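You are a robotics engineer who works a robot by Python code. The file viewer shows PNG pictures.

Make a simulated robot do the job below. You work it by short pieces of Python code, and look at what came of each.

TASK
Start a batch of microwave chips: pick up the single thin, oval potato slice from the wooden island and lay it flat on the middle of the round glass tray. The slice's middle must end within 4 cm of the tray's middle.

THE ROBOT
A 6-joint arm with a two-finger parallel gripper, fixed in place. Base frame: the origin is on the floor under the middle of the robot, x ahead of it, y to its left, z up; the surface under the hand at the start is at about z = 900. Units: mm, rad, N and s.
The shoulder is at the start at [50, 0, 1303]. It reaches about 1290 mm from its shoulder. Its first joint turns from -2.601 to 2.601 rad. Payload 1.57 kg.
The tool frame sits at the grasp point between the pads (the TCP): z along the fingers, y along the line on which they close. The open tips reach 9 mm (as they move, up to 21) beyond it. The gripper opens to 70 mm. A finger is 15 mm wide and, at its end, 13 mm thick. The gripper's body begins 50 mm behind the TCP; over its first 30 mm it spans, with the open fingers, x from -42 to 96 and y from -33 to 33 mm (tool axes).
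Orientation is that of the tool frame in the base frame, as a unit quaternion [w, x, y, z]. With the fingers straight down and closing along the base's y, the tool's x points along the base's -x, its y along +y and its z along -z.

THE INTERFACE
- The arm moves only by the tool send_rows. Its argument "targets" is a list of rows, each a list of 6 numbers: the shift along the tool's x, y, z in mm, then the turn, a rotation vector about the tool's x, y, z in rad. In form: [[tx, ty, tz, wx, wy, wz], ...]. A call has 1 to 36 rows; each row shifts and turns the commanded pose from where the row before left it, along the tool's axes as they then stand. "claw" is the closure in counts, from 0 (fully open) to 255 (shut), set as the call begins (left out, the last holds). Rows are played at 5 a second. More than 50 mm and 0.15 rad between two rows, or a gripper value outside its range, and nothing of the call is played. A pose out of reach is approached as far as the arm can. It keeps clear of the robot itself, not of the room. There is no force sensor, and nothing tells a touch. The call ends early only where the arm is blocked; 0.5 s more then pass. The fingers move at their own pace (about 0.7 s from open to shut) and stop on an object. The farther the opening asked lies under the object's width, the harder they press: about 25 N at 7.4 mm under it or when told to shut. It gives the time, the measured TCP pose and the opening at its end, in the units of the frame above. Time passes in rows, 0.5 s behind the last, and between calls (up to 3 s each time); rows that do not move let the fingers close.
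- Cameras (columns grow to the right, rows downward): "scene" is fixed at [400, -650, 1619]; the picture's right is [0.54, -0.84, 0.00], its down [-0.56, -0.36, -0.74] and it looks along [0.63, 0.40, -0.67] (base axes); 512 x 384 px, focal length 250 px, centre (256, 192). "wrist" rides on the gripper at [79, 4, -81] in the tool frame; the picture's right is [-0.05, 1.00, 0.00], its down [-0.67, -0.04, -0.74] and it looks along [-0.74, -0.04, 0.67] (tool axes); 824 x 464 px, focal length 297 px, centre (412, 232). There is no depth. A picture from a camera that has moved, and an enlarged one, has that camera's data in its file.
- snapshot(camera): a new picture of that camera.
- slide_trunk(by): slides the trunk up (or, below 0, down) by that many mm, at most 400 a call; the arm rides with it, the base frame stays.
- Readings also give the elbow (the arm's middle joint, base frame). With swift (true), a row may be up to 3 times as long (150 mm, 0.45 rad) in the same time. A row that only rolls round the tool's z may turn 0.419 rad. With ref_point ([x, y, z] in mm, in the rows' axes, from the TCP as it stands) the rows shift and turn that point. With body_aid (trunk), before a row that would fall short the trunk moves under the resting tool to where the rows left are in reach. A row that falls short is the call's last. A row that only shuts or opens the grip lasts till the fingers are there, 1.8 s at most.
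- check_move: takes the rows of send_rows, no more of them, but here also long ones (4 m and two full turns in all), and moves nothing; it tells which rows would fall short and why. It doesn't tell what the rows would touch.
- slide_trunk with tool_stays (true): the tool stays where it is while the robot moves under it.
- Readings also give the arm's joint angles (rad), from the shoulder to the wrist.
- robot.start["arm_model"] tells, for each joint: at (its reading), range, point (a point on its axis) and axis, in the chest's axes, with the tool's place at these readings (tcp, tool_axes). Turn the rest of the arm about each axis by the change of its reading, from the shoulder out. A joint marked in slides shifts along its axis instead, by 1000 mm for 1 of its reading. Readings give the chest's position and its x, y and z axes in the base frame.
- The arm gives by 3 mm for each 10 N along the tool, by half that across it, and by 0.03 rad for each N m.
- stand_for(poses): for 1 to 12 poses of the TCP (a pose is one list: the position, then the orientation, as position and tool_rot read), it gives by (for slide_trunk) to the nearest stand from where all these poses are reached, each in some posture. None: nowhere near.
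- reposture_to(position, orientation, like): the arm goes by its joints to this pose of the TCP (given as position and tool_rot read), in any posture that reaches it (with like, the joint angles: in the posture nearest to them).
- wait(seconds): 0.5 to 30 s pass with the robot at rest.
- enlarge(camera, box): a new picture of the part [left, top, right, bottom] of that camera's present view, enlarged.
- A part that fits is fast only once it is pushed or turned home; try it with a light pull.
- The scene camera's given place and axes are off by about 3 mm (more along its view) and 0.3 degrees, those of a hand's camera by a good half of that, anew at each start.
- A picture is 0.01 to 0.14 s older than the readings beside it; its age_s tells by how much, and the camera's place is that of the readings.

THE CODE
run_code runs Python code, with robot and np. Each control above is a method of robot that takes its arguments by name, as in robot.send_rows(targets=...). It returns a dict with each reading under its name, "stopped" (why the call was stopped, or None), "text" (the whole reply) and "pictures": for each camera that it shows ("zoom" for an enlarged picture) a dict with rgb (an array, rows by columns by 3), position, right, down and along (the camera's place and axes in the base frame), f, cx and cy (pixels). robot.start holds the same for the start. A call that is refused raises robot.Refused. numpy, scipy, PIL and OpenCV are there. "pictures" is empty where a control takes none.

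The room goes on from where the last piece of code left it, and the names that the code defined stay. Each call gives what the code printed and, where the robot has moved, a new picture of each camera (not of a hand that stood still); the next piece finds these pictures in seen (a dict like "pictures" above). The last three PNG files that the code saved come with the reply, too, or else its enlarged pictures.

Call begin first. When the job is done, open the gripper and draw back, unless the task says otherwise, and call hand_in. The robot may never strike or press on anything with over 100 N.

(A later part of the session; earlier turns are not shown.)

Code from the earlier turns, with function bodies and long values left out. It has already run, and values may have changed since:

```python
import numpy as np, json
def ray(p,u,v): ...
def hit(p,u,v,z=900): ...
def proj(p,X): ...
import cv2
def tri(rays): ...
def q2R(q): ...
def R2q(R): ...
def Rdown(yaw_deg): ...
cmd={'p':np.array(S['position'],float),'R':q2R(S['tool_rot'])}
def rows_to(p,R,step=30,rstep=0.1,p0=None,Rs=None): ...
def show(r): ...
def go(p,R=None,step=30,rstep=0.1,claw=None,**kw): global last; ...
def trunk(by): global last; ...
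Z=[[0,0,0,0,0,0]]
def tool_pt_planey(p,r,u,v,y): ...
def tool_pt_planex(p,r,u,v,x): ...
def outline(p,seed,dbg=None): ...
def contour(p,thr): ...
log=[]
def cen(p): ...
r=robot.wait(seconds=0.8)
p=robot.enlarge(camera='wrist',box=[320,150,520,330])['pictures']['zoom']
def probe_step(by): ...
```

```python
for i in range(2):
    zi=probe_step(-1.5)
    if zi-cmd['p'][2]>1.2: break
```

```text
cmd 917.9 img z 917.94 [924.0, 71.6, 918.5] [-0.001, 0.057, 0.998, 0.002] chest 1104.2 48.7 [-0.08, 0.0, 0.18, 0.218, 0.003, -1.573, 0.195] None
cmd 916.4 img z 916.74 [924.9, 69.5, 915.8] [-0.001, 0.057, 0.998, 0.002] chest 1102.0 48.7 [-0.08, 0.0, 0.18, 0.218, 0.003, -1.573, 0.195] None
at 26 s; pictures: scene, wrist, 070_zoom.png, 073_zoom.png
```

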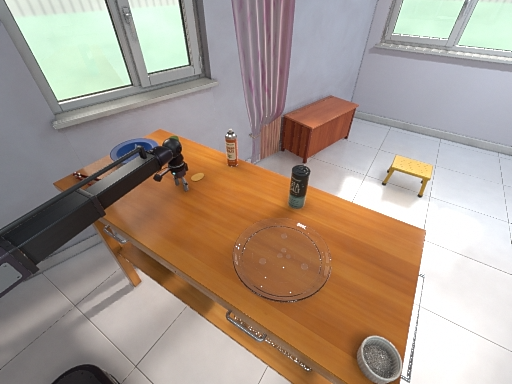

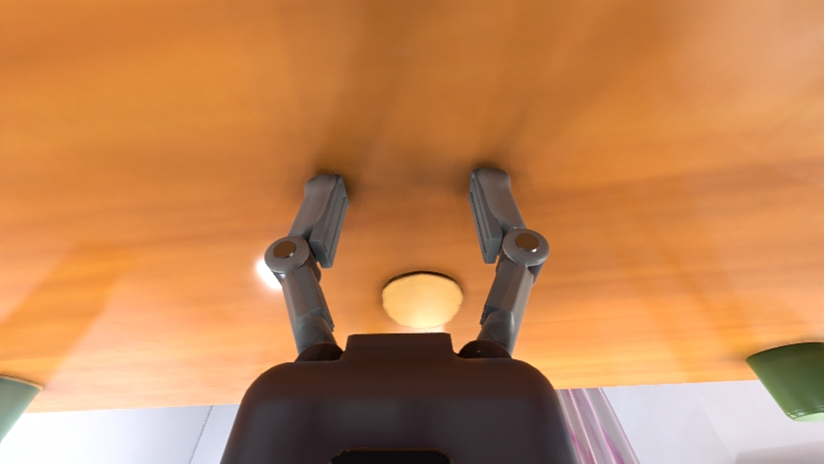

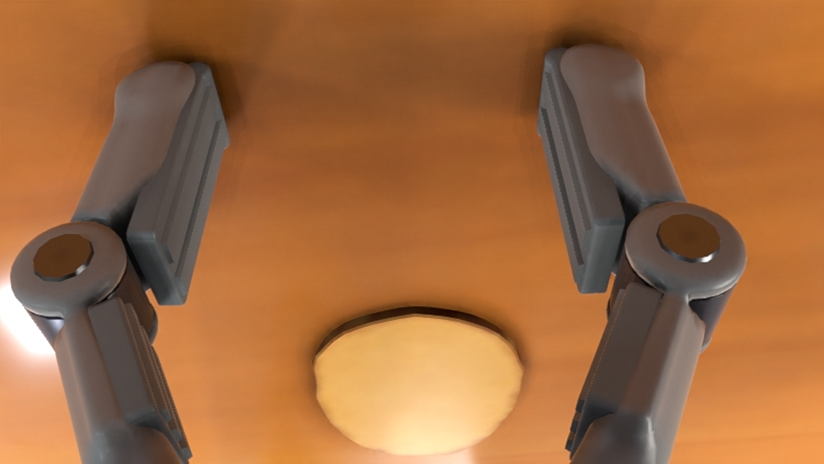

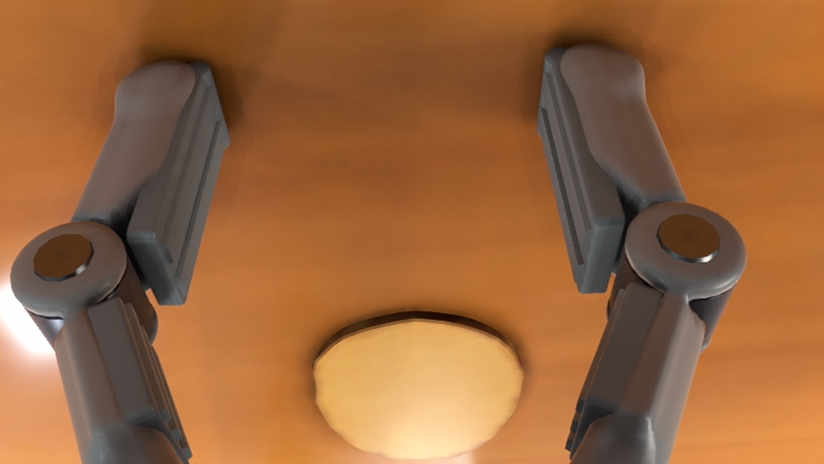

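```python
for i in range(2):
    zi=probe_step(-1.5)
    if zi-cmd['p'][2]>1.2: break
```

```text
cmd 914.9 img z 915.88 [924.1, 71.0, 915.3] [0.0, 0.056, 0.998, 0.002] chest 1100.6 50.7 [-0.08, 0.0, 0.182, 0.218, 0.003, -1.571, 0.195] None
cmd 913.4 img z 915.49 [924.0, 70.6, 914.9] [0.003, 0.056, 0.998, 0.004] chest 1101.0 52.6 [-0.08, 0.0, 0.18, 0.218, 0.005, -1.567, 0.194] None
at 29 s; pictures: scene, wrist, 077_zoom.png, 080_zoom.png
```

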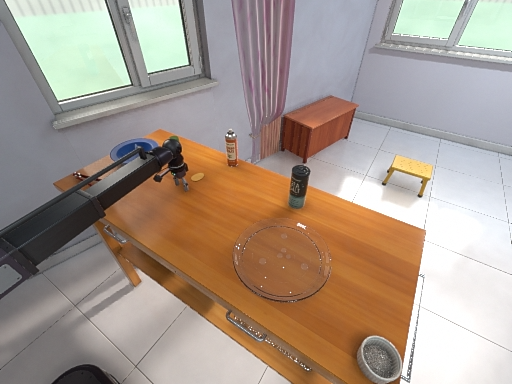

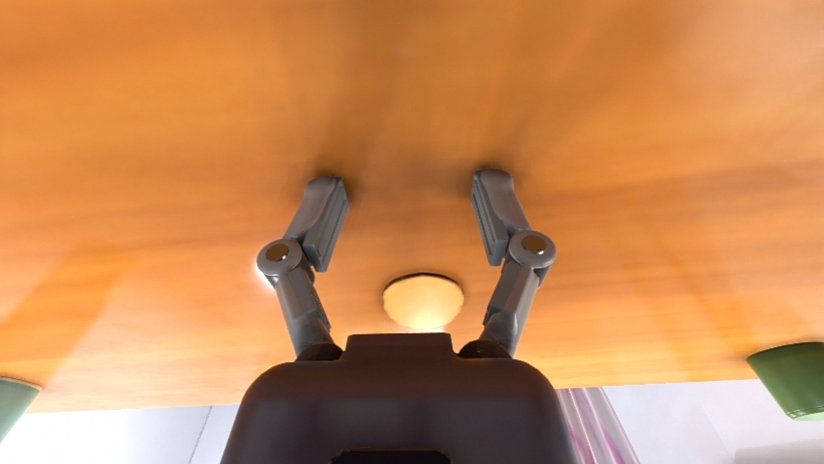

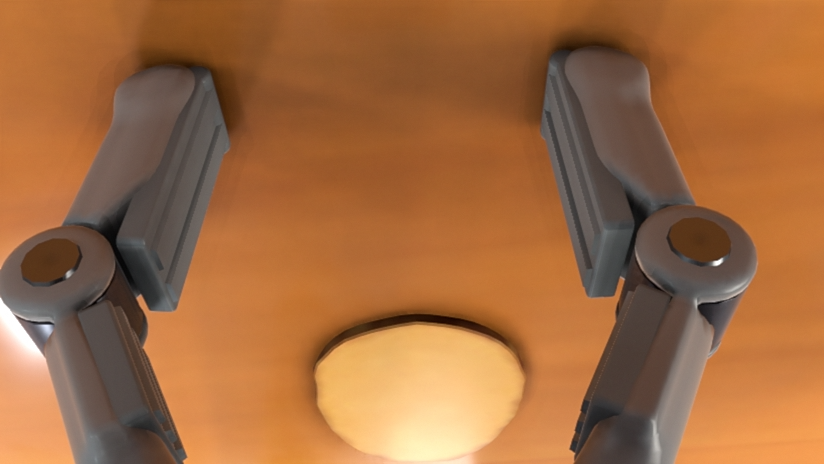

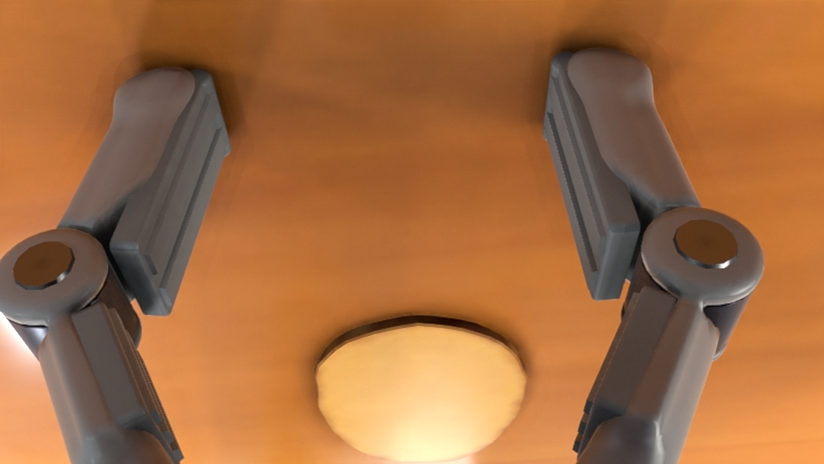

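```python
r=trunk(23)
r=robot.send_rows(targets=Z*3,claw=20);show(r)
print(cmd['p'])
r=go([1016,64.5,cmd['p'][2]],Rdown(-7.7),step=15)
r=robot.wait(seconds=0.8);show(r)
zd=robot.enlarge(camera='wrist',box=[270,80,550,260])['pictures']['zoom'];rD=r
zs=robot.enlarge(camera='scene',box=[170,150,226,192])['pictures']['zoom']
```

```text
t 29.9 pos [926.5, 71.6, 937.2] rot [-0.001, 0.056, 0.998, 0.001] w 48.7 j [-0.08, 0.0, 0.18, 0.218, 0.002, -1.571, 0.195] stop None
chest [1.1, 0.8, 1123.4]
t 30.8 pos [926.4, 71.6, 937.2] rot [-0.001, 0.056, 0.998, 0.001] w 64.3 j [-0.08, 0.0, 0.18, 0.218, 0.002, -1.571, 0.195] stop None
[925.   71.  936.4]
t 32.6 pos [1016.3, 64.0, 936.6] rot [-0.001, 0.067, 0.998, 0.001] w 64.3 j [-0.066, 0.0, 0.227, 0.264, 0.002, -1.573, 0.197] stop None
t 33.4 pos [1016.2, 64.2, 936.7] rot [0.0, 0.067, 0.998, 0.001] w 64.3 j [-0.066, 0.0, 0.227, 0.262, 0.002, -1.573, 0.197] stop None
at 33 s; pictures: scene, wrist, 086_zoom.png, 087_zoom.png
```

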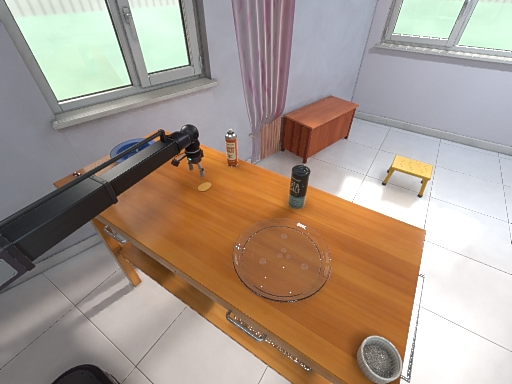

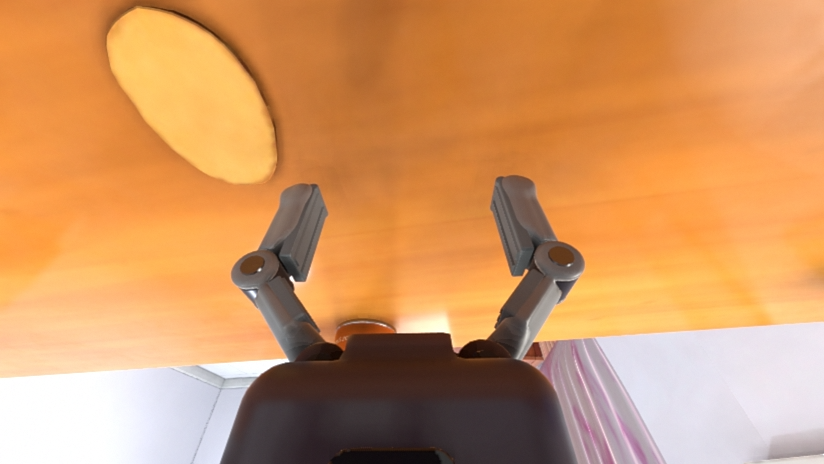

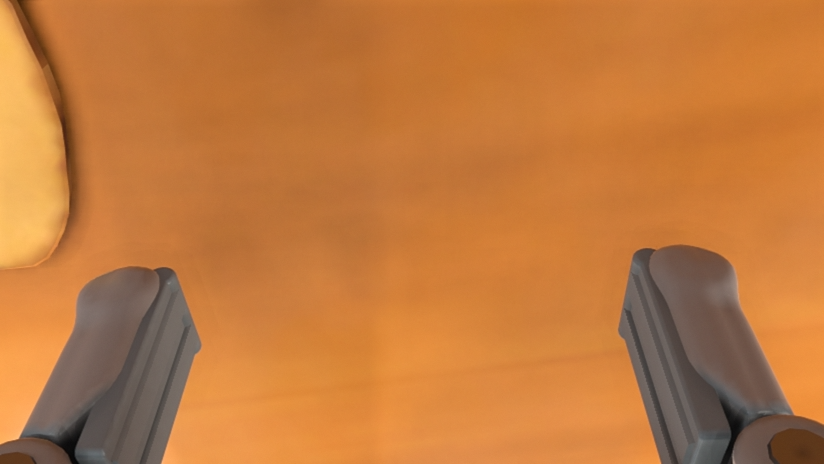

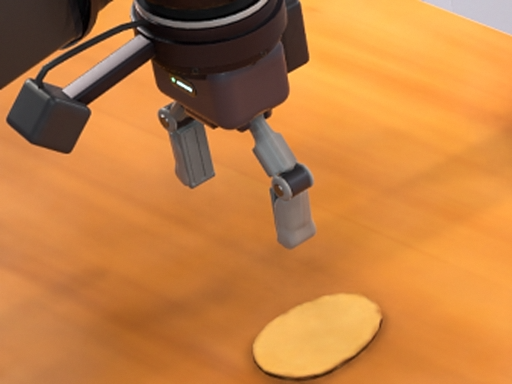

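```python
def contour2(p,seed,thr=0.68):
    im=cv2.GaussianBlur(p['rgb'],(0,0),1.0).astype(float)
    m=((im[...,1]/(im[...,0]+1)>thr)&(im[...,1]>120)&(im[...,2]/(im[...,0]+1)<0.6)).astype(np.uint8)
    m=cv2.morphologyEx(m,cv2.MORPH_OPEN,np.ones((3,3),np.uint8))
    n,l=cv2.connectedComponents(m)
    m=(l==l[int(seed[1]),int(seed[0])]).astype(np.uint8)
    cs,_=cv2.findContours(m,cv2.RETR_EXTERNAL,cv2.CHAIN_APPROX_NONE)
    return max(cs,key=len)[:,0,:]+0.5
def ell(p,seed,z,thr=0.68):
    c=contour2(p,seed,thr)
    P=np.array([hit(p,u,v,z)[:2] for u,v in c],np.float32)
    (cx,cy),(a,b),ang=cv2.fitEllipse(P);return np.array([cx,cy,a,b,ang])
p1=seen['wrist']
for z in (903,905,907): print(z,ell(p1,(190,95),z),ell(zs,(317,335),z,0.7))
r=robot.wait(seconds=3);show(r)
p2=robot.snapshot(camera='wrist')['pictures']['wrist']
for z in (903,905,907): print(z,ell(p2,(190,95),z))
zs2=robot.enlarge(camera='scene',box=[100,110,340,290])['pictures']['zoom']
```

```text
903 [980.66 -13.1   50.49  69.88  83.15] [977.64  -9.1   47.39  65.93  83.01]
905 [979.94 -11.49  49.61  68.65  83.15] [976.03 -10.89  47.25  65.74  83.01]
907 [979.23  -9.88  48.72  67.43  83.15] [974.42 -12.68  47.12  65.56  83.01]
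t 36.4 pos [1016.2, 64.2, 936.6] rot [0.0, 0.067, 0.998, 0.001] w 64.3 j [-0.066, 0.0, 0.227, 0.262, 0.002, -1.573, 0.197] stop None
903 [980.66 -13.08  50.37  69.74  83.23]
905 [979.94 -11.47  49.48  68.51  83.23]
907 [979.23  -9.86  48.6   67.29  83.23]
at 36 s; pictures: scene, wrist, 091_zoom.png
```

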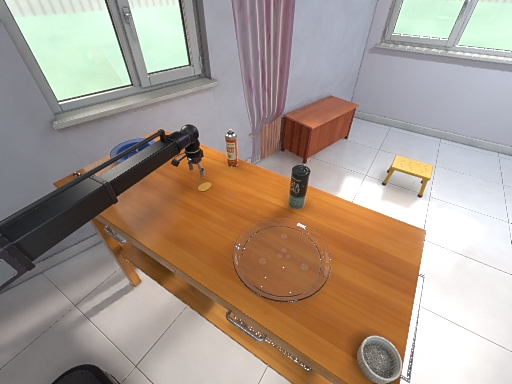

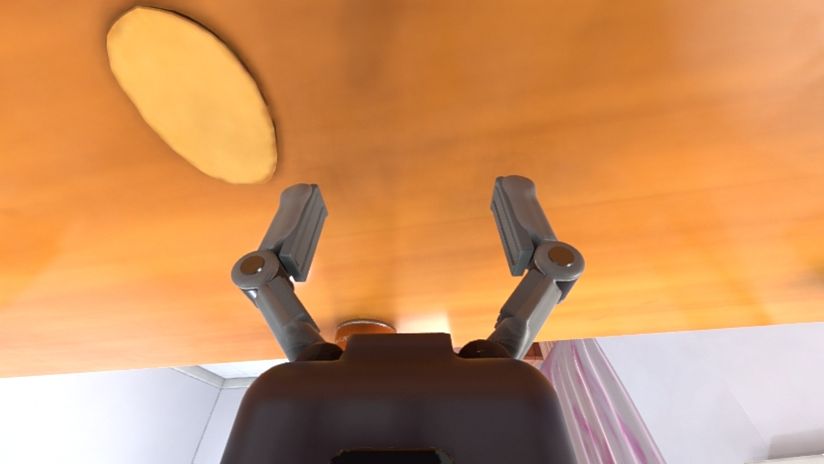

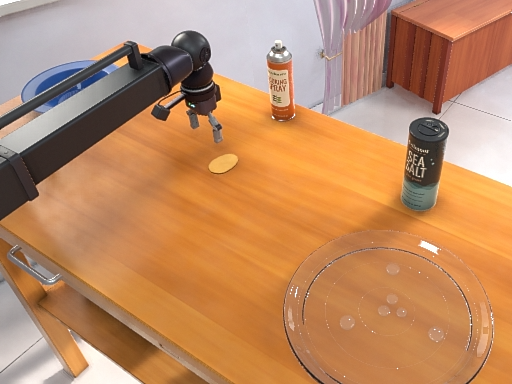

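```python
r=go([980.3,-10.3,cmd['p'][2]],Rdown(-7.2),step=15)
r=robot.wait(seconds=0.8);show(r)
zd=robot.enlarge(camera='wrist',box=[260,50,560,260])['pictures']['zoom'];rD=r
zs=robot.enlarge(camera='scene',box=[176,158,232,200])['pictures']['zoom']
```

```text
t 38.1 pos [980.9, -9.2, 937.5] rot [0.0, 0.066, 0.998, 0.001] w 64.3 j [0.01, 0.0, 0.208, 0.243, 0.002, -1.573, 0.12] stop None
t 38.9 pos [980.8, -9.3, 937.6] rot [0.0, 0.067, 0.998, 0.001] w 64.3 j [0.01, 0.0, 0.208, 0.243, 0.002, -1.573, 0.12] stop None
at 39 s; pictures: scene, wrist, 095_zoom.png, 096_zoom.png
```

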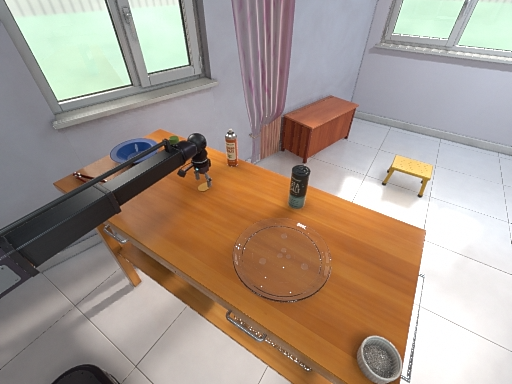

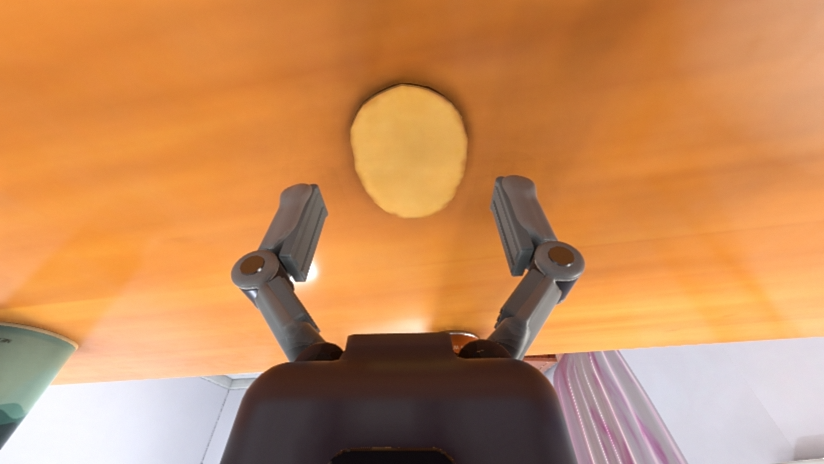

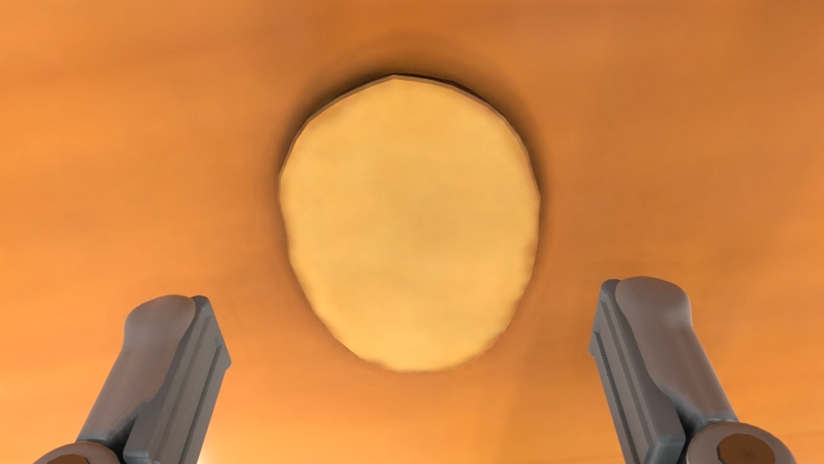

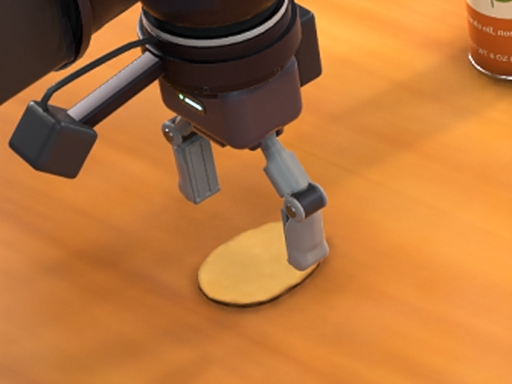

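```python
def ell_tool(p,r,seed,zt,thr=0.68):
    c=contour2(p,seed,thr);R=q2R(r['tool_rot']);T=np.array(r['position'])
    P=[]
    for u,v in c:
        o,d=ray(p,u,v);o=R.inv().apply(o-T);d=R.inv().apply(d);P.append((o+d*(zt-o[2])/d[2])[:2])
    P=np.array(P,np.float32)
    (cx,cy),(a,b),ang=cv2.fitEllipse(P);return np.array([cx,cy,a,b,ang,P[:,1].min(),P[:,1].max()]),P
print(r['trunk travel left (down, up)'],r['chest position'])
for zt in (29,31,33,35): print(zt,ell_tool(zd,rD,(410,220),zt)[0])
r=trunk(-15)
r=robot.wait(seconds=0.8);show(r);print(r['trunk travel left (down, up)'],r['chest position'])
ze=robot.enlarge(camera='wrist',box=[260,70,560,280])['pictures']['zoom'];rE=r
for zt in (14,16,18,20): print(zt,ell_tool(ze,rE,(410,220),zt)[0])
zs=robot.enlarge(camera='scene',box=[176,158,232,200])['pictures']['zoom']
```

```text
[-618.0, 352.0] [1.1, 0.7, 1123.4]
29 [  3.44  -0.83  47.8   65.74  89.09 -24.69  22.99]
31 [  2.04  -0.92  48.68  66.96  89.09 -25.22  23.34]
33 [  0.63  -1.02  49.57  68.18  89.09 -25.75  23.69]
35 [ -0.77  -1.11  50.45  69.4   89.09 -26.29  24.04]
t 39.6 pos [980.1, -9.3, 921.8] rot [0.0, 0.067, 0.998, 0.001] w 64.3 j [0.01, 0.0, 0.208, 0.243, 0.002, -1.573, 0.12] stop None
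chest [-1.1, 0.7, 1106.6]
t 40.4 pos [980.1, -9.3, 922.3] rot [0.0, 0.067, 0.998, 0.001] w 64.3 j [0.01, 0.0, 0.208, 0.243, 0.002, -1.573, 0.12] stop None
[-603.0, 367.0] [0.8, -0.0, 1106.4]
14 [  2.81  -1.42  47.14  65.7   89.11 -24.88  21.77]
16 [  1.17  -1.52  48.16  67.12  89.11 -25.5   22.16]
18 [ -0.47  -1.63  49.18  68.55  89.11 -26.11  22.56]
20 [ -2.11  -1.74  50.2   69.97  89.11 -26.72  22.96]
at 40 s; pictures: scene, wrist, 100_zoom.png, 101_zoom.png
```

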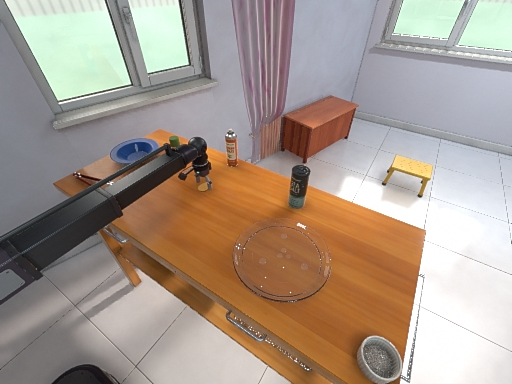

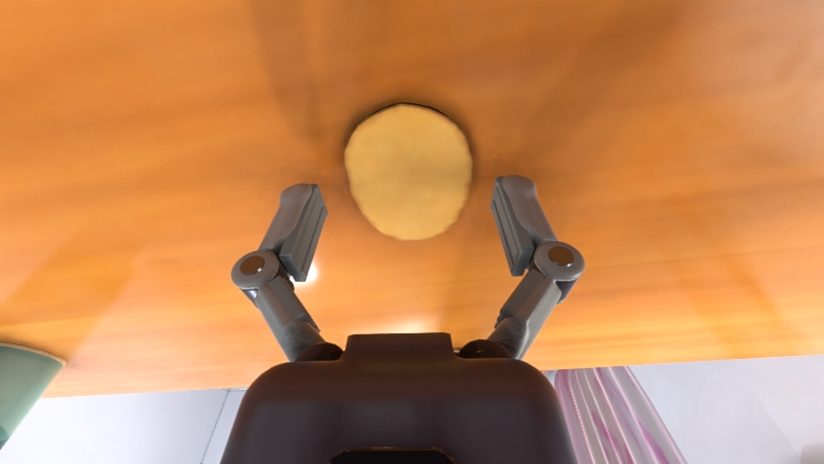

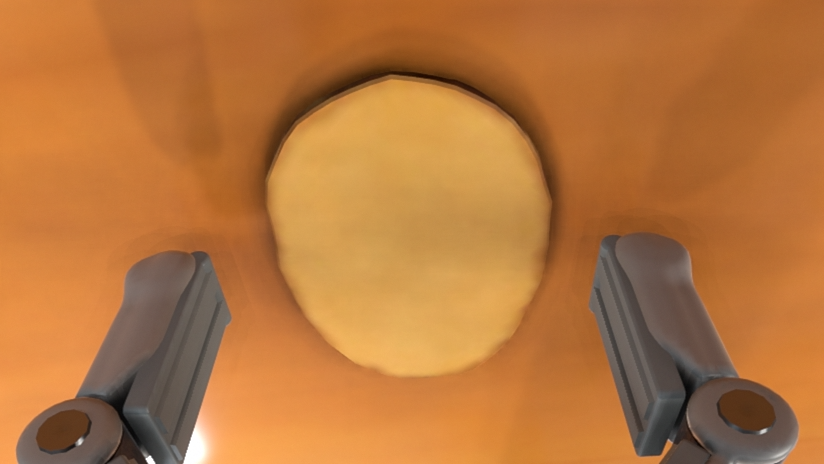

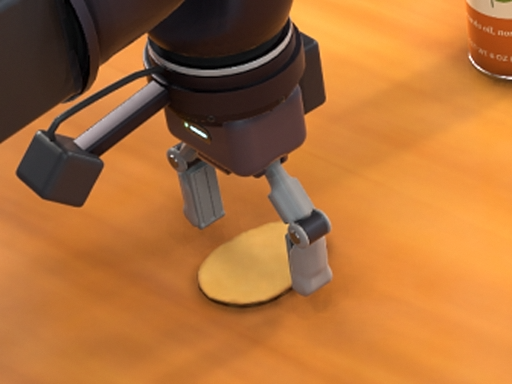

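```python
r=trunk(-5)
r=robot.wait(seconds=0.6);show(r);print(r['trunk travel left (down, up)'])
r=robot.send_rows(targets=Z*3,claw=58);show(r);print(r['trunk travel left (down, up)'])
zg=robot.enlarge(camera='wrist',box=[290,85,530,265])['pictures']['zoom'];rG=r
for zt in (11,12,13,14,15): print(zt,ell_tool(zg,rG,(410,220),zt)[0])
zs=robot.enlarge(camera='scene',box=[180,165,228,201])['pictures']['zoom']
```

```text
t 41.0 pos [979.5, -9.1, 916.1] rot [0.0, 0.067, 0.998, 0.001] w 64.3 j [0.01, 0.0, 0.208, 0.243, 0.002, -1.573, 0.12] stop None
chest [-0.6, -0.5, 1103.4]
t 41.6 pos [979.4, -9.1, 916.4] rot [0.0, 0.067, 0.998, 0.001] w 64.3 j [0.01, 0.0, 0.208, 0.243, 0.002, -1.573, 0.12] stop None
[-598.0, 372.0]
t 42.6 pos [979.4, -9.1, 916.4] rot [0.0, 0.067, 0.998, 0.001] w 54.3 j [0.01, 0.0, 0.208, 0.243, 0.002, -1.573, 0.12] stop None
[-598.0, 372.0]
11 [ -0.24  -1.35  47.16  68.8   89.18 -24.83  22.78]
12 [ -1.11  -1.41  47.68  69.56  89.18 -25.15  22.99]
13 [ -1.97  -1.47  48.19  70.32  89.18 -25.47  23.19]
14 [ -2.83  -1.53  48.71  71.07  89.18 -25.79  23.39]
15 [ -3.7   -1.59  49.23  71.83  89.18 -26.1   23.6 ]
at 43 s; pictures: scene, wrist, 106_zoom.png, 107_zoom.png
```

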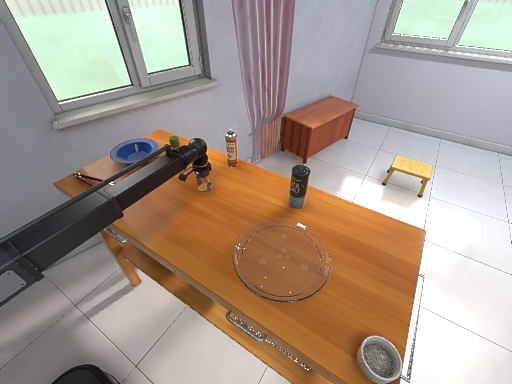

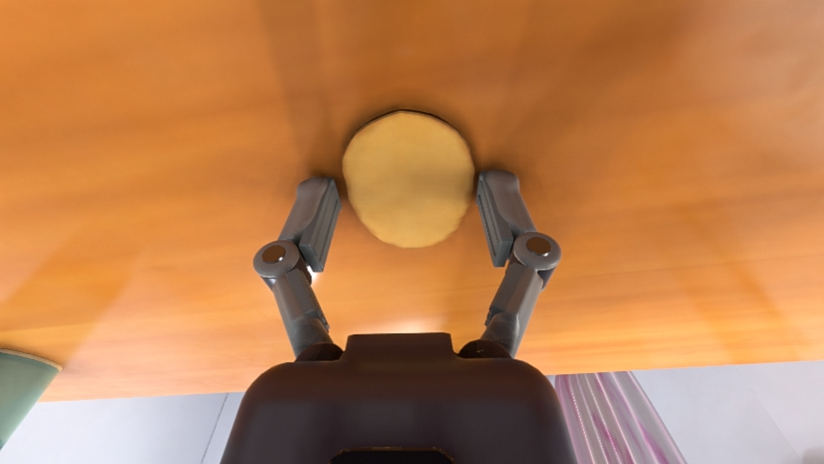

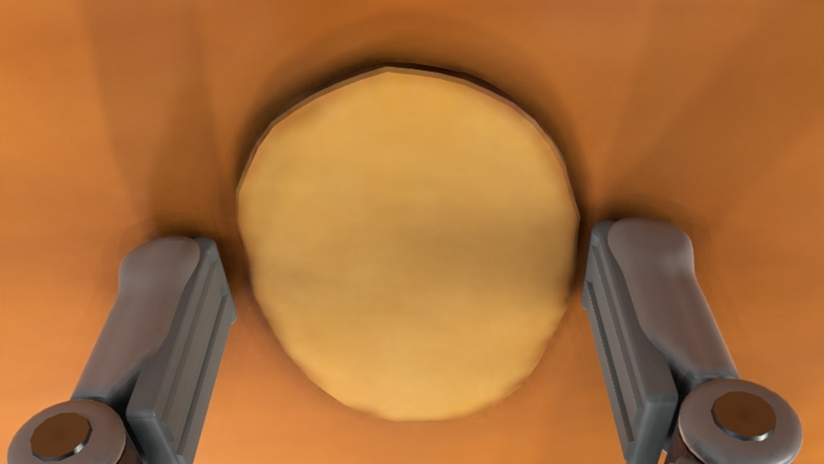

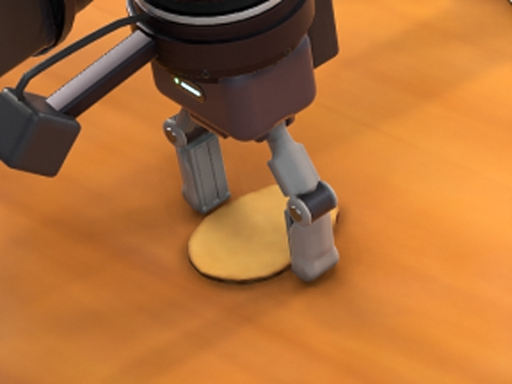

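```python
r=robot.send_rows(targets=Z*5,claw=84);show(r);print(r['trunk travel left (down, up)'])
zh=robot.enlarge(camera='wrist',box=[290,85,530,265])['pictures']['zoom'];rH=r
zs=robot.enlarge(camera='scene',box=[180,165,228,201])['pictures']['zoom']
```

```text
t 44.0 pos [979.4, -9.1, 916.4] rot [0.0, 0.067, 0.998, 0.001] w 49.5 j [0.01, 0.0, 0.208, 0.243, 0.002, -1.573, 0.12] stop None
[-598.0, 372.0]
at 44 s; pictures: scene, wrist, 110_zoom.png, 111_zoom.png
```

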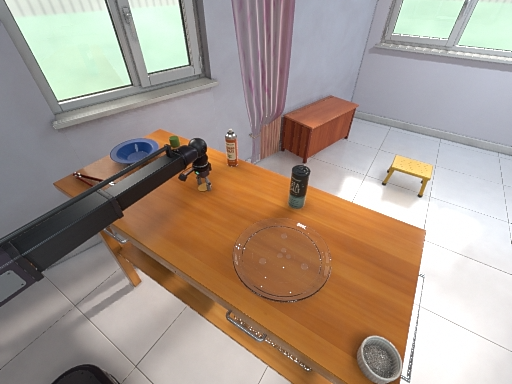

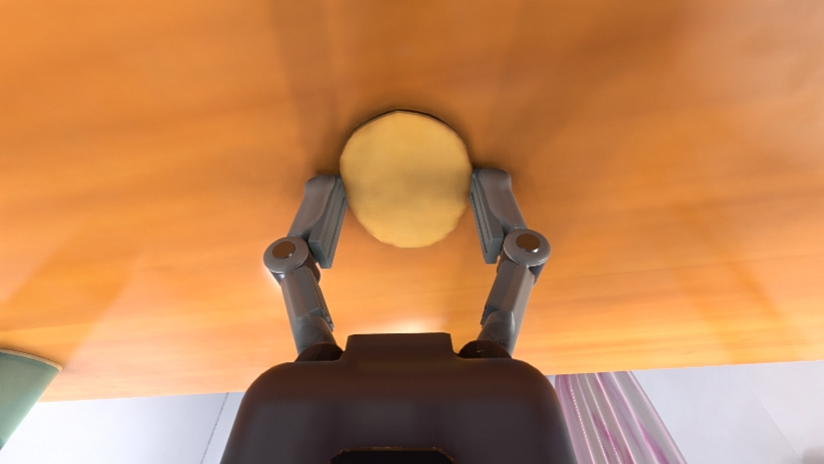

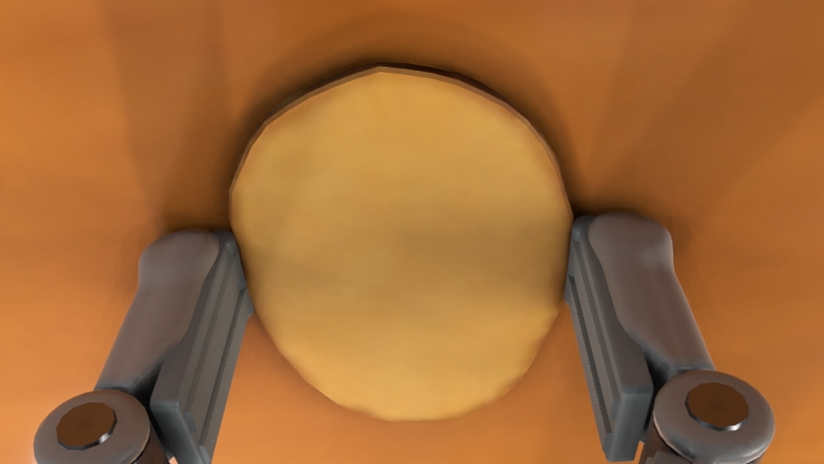

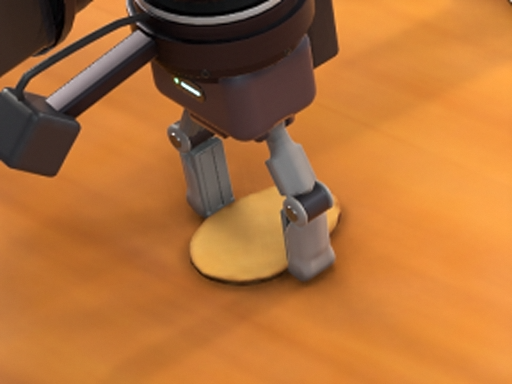

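```python
r=trunk(6)
r=robot.wait(seconds=1.0);show(r);print(r['trunk travel left (down, up)'])
zi_=robot.enlarge(camera='wrist',box=[290,85,530,265])['pictures']['zoom'];rI=r
zs=robot.enlarge(camera='scene',box=[180,165,228,201])['pictures']['zoom']
print(ell_tool(zh,rH,(410,220),13)[0],ell_tool(zi_,rI,(410,220),13)[0])
```

```text
t 44.7 pos [980.1, -8.0, 923.0] rot [0.0, 0.067, 0.998, 0.001] w 49.5 j [0.01, 0.0, 0.208, 0.243, 0.002, -1.573, 0.12] stop None
chest [-0.2, -1.6, 1109.5]
t 45.7 pos [980.2, -8.0, 922.7] rot [0.0, 0.067, 0.998, 0.001] w 49.5 j [0.01, 0.0, 0.208, 0.243, 0.002, -1.573, 0.12] stop None
[-604.0, 366.0]
[ -2.09  -2.75  45.93  71.47  89.23 -24.99  21.76] [ -2.11  -4.68  47.34  70.59  89.52 -27.71  19.58]
at 46 s; pictures: scene, wrist, 115_zoom.png, 116_zoom.png
```

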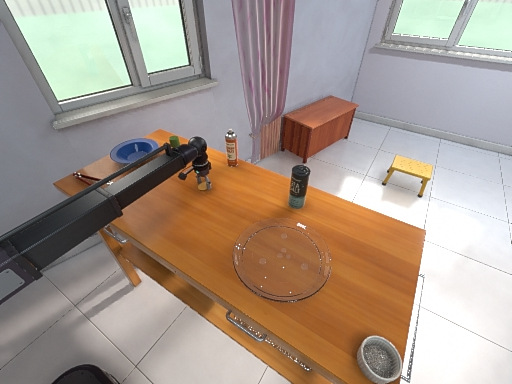

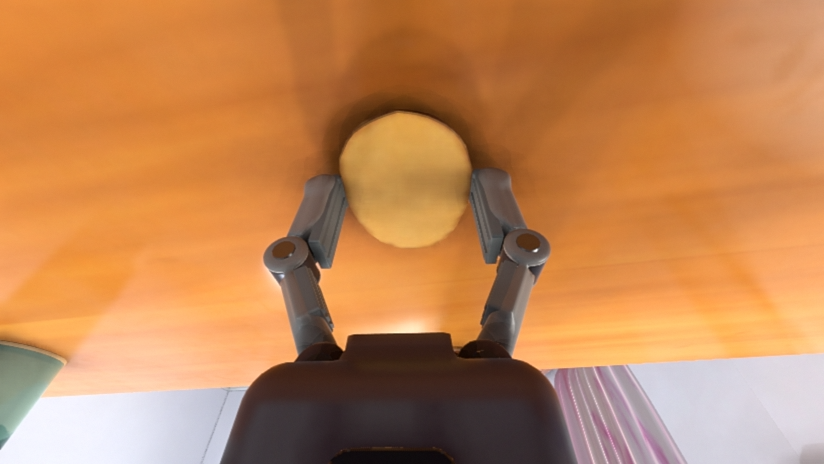

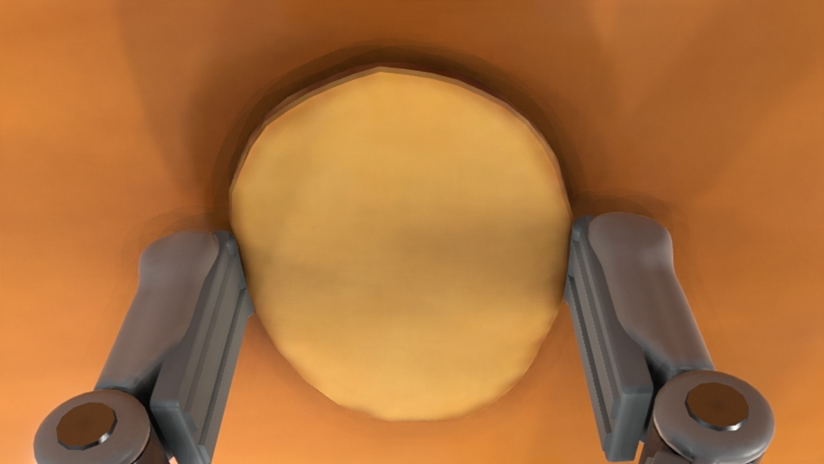

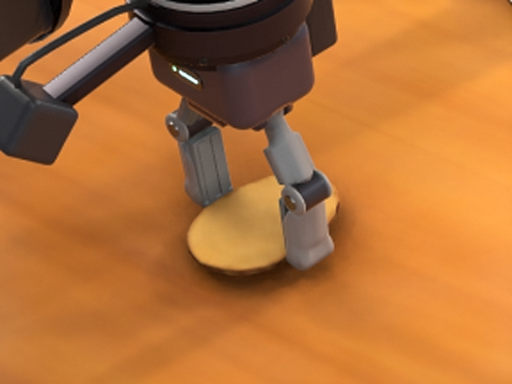

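```python
r=trunk(25)
r=trunk(30)
r=go([915,-250,cmd['p'][2]],Rdown(-20),step=12,rstep=0.03)
r=robot.wait(seconds=0.6);show(r)
pT1=robot.snapshot(camera='wrist')['pictures']['wrist']
zt=robot.enlarge(camera='scene',box=[215,200,355,310])['pictures']['zoom']
```

```text
t 46.6 pos [979.3, -9.8, 948.1] rot [0.0, 0.067, 0.998, 0.001] w 49.5 j [0.01, 0.0, 0.208, 0.243, 0.002, -1.573, 0.12] stop None
chest [1.1, 0.5, 1133.6]
t 47.6 pos [979.7, -9.3, 978.1] rot [0.0, 0.067, 0.998, 0.001] w 49.5 j [0.01, 0.0, 0.208, 0.243, 0.002, -1.573, 0.12] stop None
chest [0.6, 0.4, 1163.6]
t 52.3 pos [914.3, -248.5, 977.2] rot [0.0, 0.176, 0.984, 0.002] w 49.5 j [0.279, 0.0, 0.194, 0.225, 0.003, -1.573, 0.073] stop None
t 52.9 pos [913.9, -247.4, 977.2] rot [-0.001, 0.175, 0.985, 0.002] w 49.5 j [0.281, 0.0, 0.194, 0.225, 0.002, -1.573, 0.073] stop None
at 53 s; pictures: scene, wrist, 123_zoom.png
```

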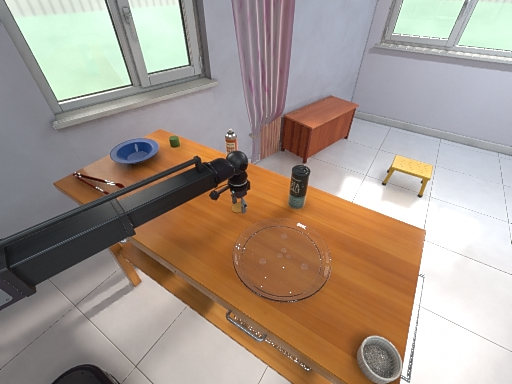

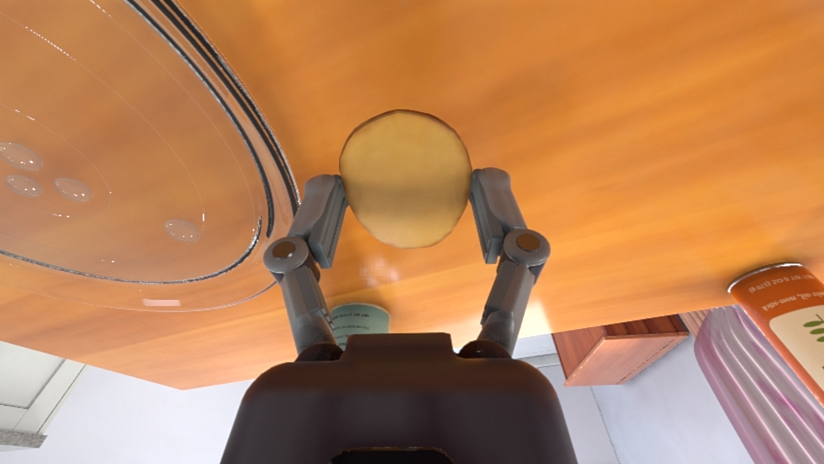

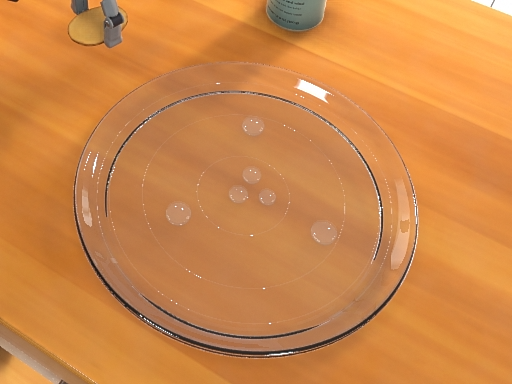

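```python
bs=[(252,175),(238,194),(267,197),(253,125)];bw=[(73,189),(19,156),(23,185),(182,231)]
for a,b in zip(bs,bw): print(tri([ray(zt,*a),ray(pT1,*b)]))
def circ(P):
    P=np.array(P)[:,:2];A=np.c_[2*P,np.ones(len(P))];s=np.linalg.lstsq(A,(P**2).sum(1),rcond=None)[0]
    R=np.sqrt(s[2]+s[:2]@s[:2]);return np.array([s[0],s[1],R,np.std(np.linalg.norm(P-s[:2],axis=1))])
rim=[(74,195),(82,155),(110,110),(160,76),(230,61),(300,73),(360,106),(400,155),(418,215),(405,275),(360,330),(280,357),(200,347),(130,310),(90,260)]
ring1=[(197,194),(289,200),(251,236),(213,222),(200,181),(278,172),(283,218)]
ring2=[(142,190),(345,205),(264,289),(195,276),(290,127),(340,235),(150,160)]
for z in (901,905,910,915,920,925):
    print(z,circ([hit(zt,u,v,z) for u,v in rim]),circ([hit(zt,u,v,z) for u,v in ring1]),circ([hit(zt,u,v,z) for u,v in ring2]),circ([hit(zt,u,v,z) for u,v in [(253,125),(178,213),(323,233)]]))
zw=robot.enlarge(camera='wrist',box=[0,60,330,320])['pictures']['zoom']
zt2=robot.enlarge(camera='scene',box=[250,228,315,285])['pictures']['zoom']
```

```text
(array([ 867.87, -460.91,  911.29]), [0.9858623101861519, 0.9858623101862506])
(array([ 841.56, -460.03,  911.64]), [1.0425444691052188, 1.0425444691049754])
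(array([ 853.56, -484.63,  911.74]), [1.1362118541037758, 1.1362118541034343])
(array([ 921.71, -433.27,  911.97]), [1.151621693155427, 1.1516216931554173])
901 [ 856.38 -458.83  164.15    0.66] [ 849.4  -461.55   43.94    0.59] [ 849.11 -460.89   97.35    0.3 ] [ 859.83 -466.23   77.49    0.  ]
905 [ 853.84 -459.9   163.23    0.66] [ 846.9  -462.6    43.7     0.59] [ 846.6  -461.94   96.81    0.3 ] [ 857.27 -467.25   77.06    0.  ]
910 [ 850.66 -461.23  162.09    0.65] [ 843.77 -463.92   43.39    0.59] [ 843.48 -463.26   96.13    0.3 ] [ 854.07 -468.53   76.52    0.  ]
915 [ 847.49 -462.56  160.95    0.65] [ 840.64 -465.23   43.08    0.58] [ 840.35 -464.58   95.45    0.29] [ 850.87 -469.81   75.98    0.  ]
920 [ 844.31 -463.89  159.8     0.65] [ 837.51 -466.54   42.78    0.58] [ 837.22 -465.89   94.77    0.29] [ 847.66 -471.09   75.44    0.  ]
925 [ 841.13 -465.22  158.66    0.64] [ 834.38 -467.85   42.47    0.57] [ 834.09 -467.21   94.1     0.29] [ 844.46 -472.37   74.9     0.  ]
at 53 s; pictures: 125_zoom.png, 126_zoom.png
```

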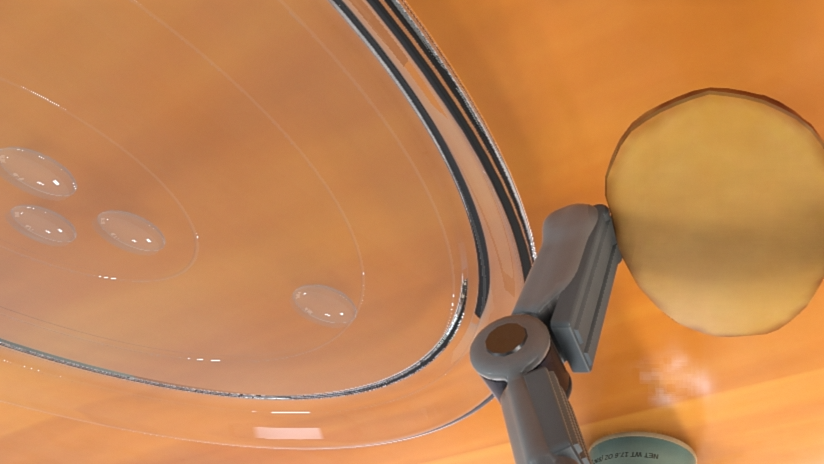

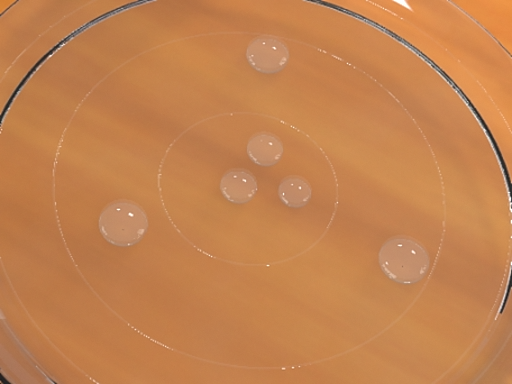

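```python
r=go([870,-385,cmd['p'][2]],Rdown(-27),step=12,rstep=0.03)
r=robot.wait(seconds=0.6);show(r)
pT2=robot.snapshot(camera='wrist')['pictures']['wrist'];rT2=r
zw2=robot.enlarge(camera='wrist',box=[60,20,400,260])['pictures']['zoom']
r=go([845,-464,cmd['p'][2]],Rdown(-30),step=12,rstep=0.03)
r=robot.wait(seconds=0.6);show(r)
pT3=robot.snapshot(camera='wrist')['pictures']['wrist'];rT3=r
zw3=robot.enlarge(camera='wrist',box=[250,20,590,260])['pictures']['zoom']
zt3=robot.enlarge(camera='scene',box=[215,200,355,310])['pictures']['zoom']
```

```text
t 55.7 pos [869.2, -383.6, 976.8] rot [0.0, 0.232, 0.973, 0.0] w 49.5 j [0.438, 0.0, 0.197, 0.229, 0.002, -1.571, 0.031] stop None
t 56.3 pos [869.2, -383.4, 976.8] rot [0.0, 0.232, 0.973, 0.0] w 49.5 j [0.438, 0.0, 0.197, 0.229, 0.002, -1.571, 0.033] stop None
t 58.2 pos [844.4, -463.1, 978.4] rot [-0.001, 0.26, 0.966, 0.003] w 49.5 j [0.529, 0.0, 0.204, 0.236, 0.005, -1.573, -0.002] stop None
t 58.8 pos [844.4, -463.1, 978.4] rot [-0.001, 0.26, 0.966, 0.003] w 49.5 j [0.529, 0.0, 0.204, 0.236, 0.005, -1.573, -0.002] stop None
at 59 s; pictures: scene, wrist, 130_zoom.png, 134_zoom.png, 135_zoom.png
```

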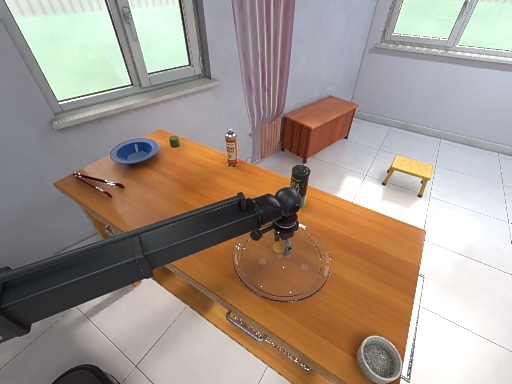

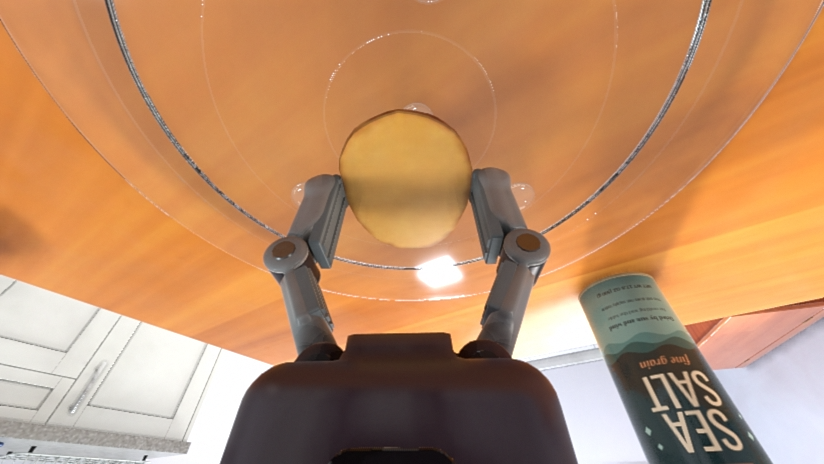

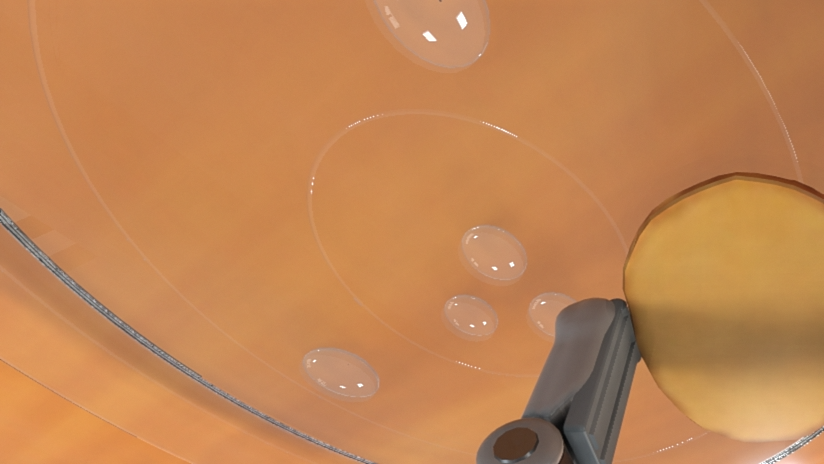

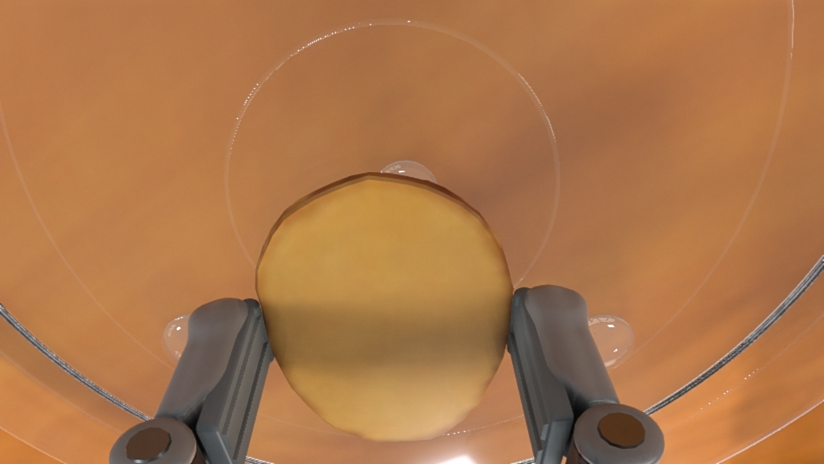

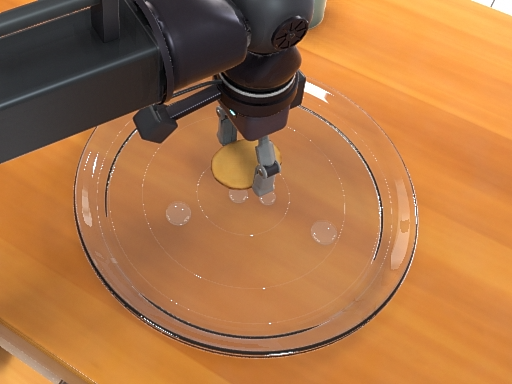

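```python
r1_3=[(227,180),(238,118),(275,70),(330,35),(400,21),(470,40),(523,78),(553,137),(556,200),(535,255),(240,245)]
r1_2=[(311,190),(325,148),(365,120),(420,112),(500,128),(570,172),(615,225),(470,366),(400,335),(345,282),(318,230)]
r1_1=[(45,97),(120,145),(180,200),(198,237),(180,270),(108,278)]
r1_s=[(159,180),(175,140),(230,113),(290,124),(328,162),(338,205),(320,245),(268,265),(205,252),(170,220)]
for z in (901,905,908,911,914,917):
    print(z,circ([hit(zw3,u,v,z) for u,v in r1_3]),circ([hit(zw2,u,v,z) for u,v in r1_2]),circ([hit(zw,u,v,z) for u,v in r1_1]),circ([hit(zt2,u,v,z) for u,v in r1_s]))
print(tri([ray(zw2,494,253),ray(zw,36,172)]),tri([ray(zw2,471,316),ray(zw,43,225)]),tri([ray(zw2,494,253),ray(zt2,238,186)]))
rim3=[(4,30),(60,112),(130,185),(200,237),(380,298),(450,297),(560,267),(650,213),(740,128),(810,25)]
for z in (915,920,925): print(z,circ([hit(pT3,u,v,z) for u,v in rim3]))
```

```text
901 [ 850.77 -467.24   47.54    0.39] [ 847.9  -474.86   47.63    0.35] [ 843.52 -487.73   48.3     0.47] [ 849.53 -461.68   44.52    0.62]
905 [ 848.91 -466.01   46.32    0.38] [ 846.69 -471.51   46.41    0.34] [ 843.48 -480.81   47.07    0.46] [ 847.02 -462.73   44.27    0.62]
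908 [ 847.52 -465.1    45.4     0.37] [ 845.78 -469.01   45.49    0.34] [ 843.44 -475.61   46.14    0.45] [ 845.14 -463.52   44.08    0.62]
911 [ 846.13 -464.18   44.49    0.37] [ 844.88 -466.5    44.58    0.33] [ 843.41 -470.42   45.21    0.44] [ 843.27 -464.3    43.9     0.61]
914 [ 844.74 -463.26   43.57    0.36] [ 843.97 -463.99   43.66    0.32] [ 843.37 -465.23   44.28    0.43] [ 841.39 -465.09   43.71    0.61]
917 [ 843.36 -462.35   42.65    0.35] [ 843.07 -461.48   42.75    0.32] [ 843.34 -460.04   43.36    0.42] [ 839.51 -465.88   43.53    0.61]
(array([ 842.48, -458.19,  912.96]), [0.4015715903821178, 0.4015715903822055]) (array([ 854.66, -482.83,  913.29]), [0.5452511592386655, 0.5452511592387699]) (array([ 842.09, -459.65,  910.13]), [0.8215044702386759, 0.821504470238607])
915 [ 848.44 -466.2   170.93    0.45]
920 [ 845.98 -464.56  164.89    0.43]
925 [ 843.51 -462.91  158.86    0.42]
at 59 s; pictures: none, as the robot has not moved
```

```python
print(cmd['p'])
r=trunk(-30)
r=trunk(-15.4)
r=robot.wait(seconds=0.8);show(r);print(r['trunk travel left (down, up)'],cmd['p'])
L2=[]
def look():
    a=robot.enlarge(camera='wrist',box=[250,40,570,280])['pictures']['zoom']
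    b=robot.enlarge(camera='scene',box=[260,232,308,268])['pictures']['zoom']
    L2.append((cmd['p'][2],a,b));return a,b
a,b=look()
```

```text
[ 845.  -464.   977.4]
t 59.8 pos [844.9, -462.6, 947.2] rot [-0.001, 0.26, 0.966, 0.003] w 49.5 j [0.529, 0.0, 0.204, 0.236, 0.005, -1.573, -0.002] stop None
chest [-0.4, -0.2, 1132.4]
t 60.7 pos [844.3, -463.3, 932.6] rot [-0.001, 0.26, 0.966, 0.003] w 49.5 j [0.529, 0.0, 0.204, 0.236, 0.005, -1.573, -0.002] stop None
chest [-0.1, 0.7, 1117.5]
t 61.5 pos [844.4, -463.3, 932.6] rot [-0.001, 0.26, 0.966, 0.003] w 49.5 j [0.529, 0.0, 0.204, 0.236, 0.005, -1.573, -0.002] stop None
[-613.0, 357.0] [ 845. -464.  932.]
at 61 s; pictures: scene, wrist, 140_zoom.png, 141_zoom.png
```

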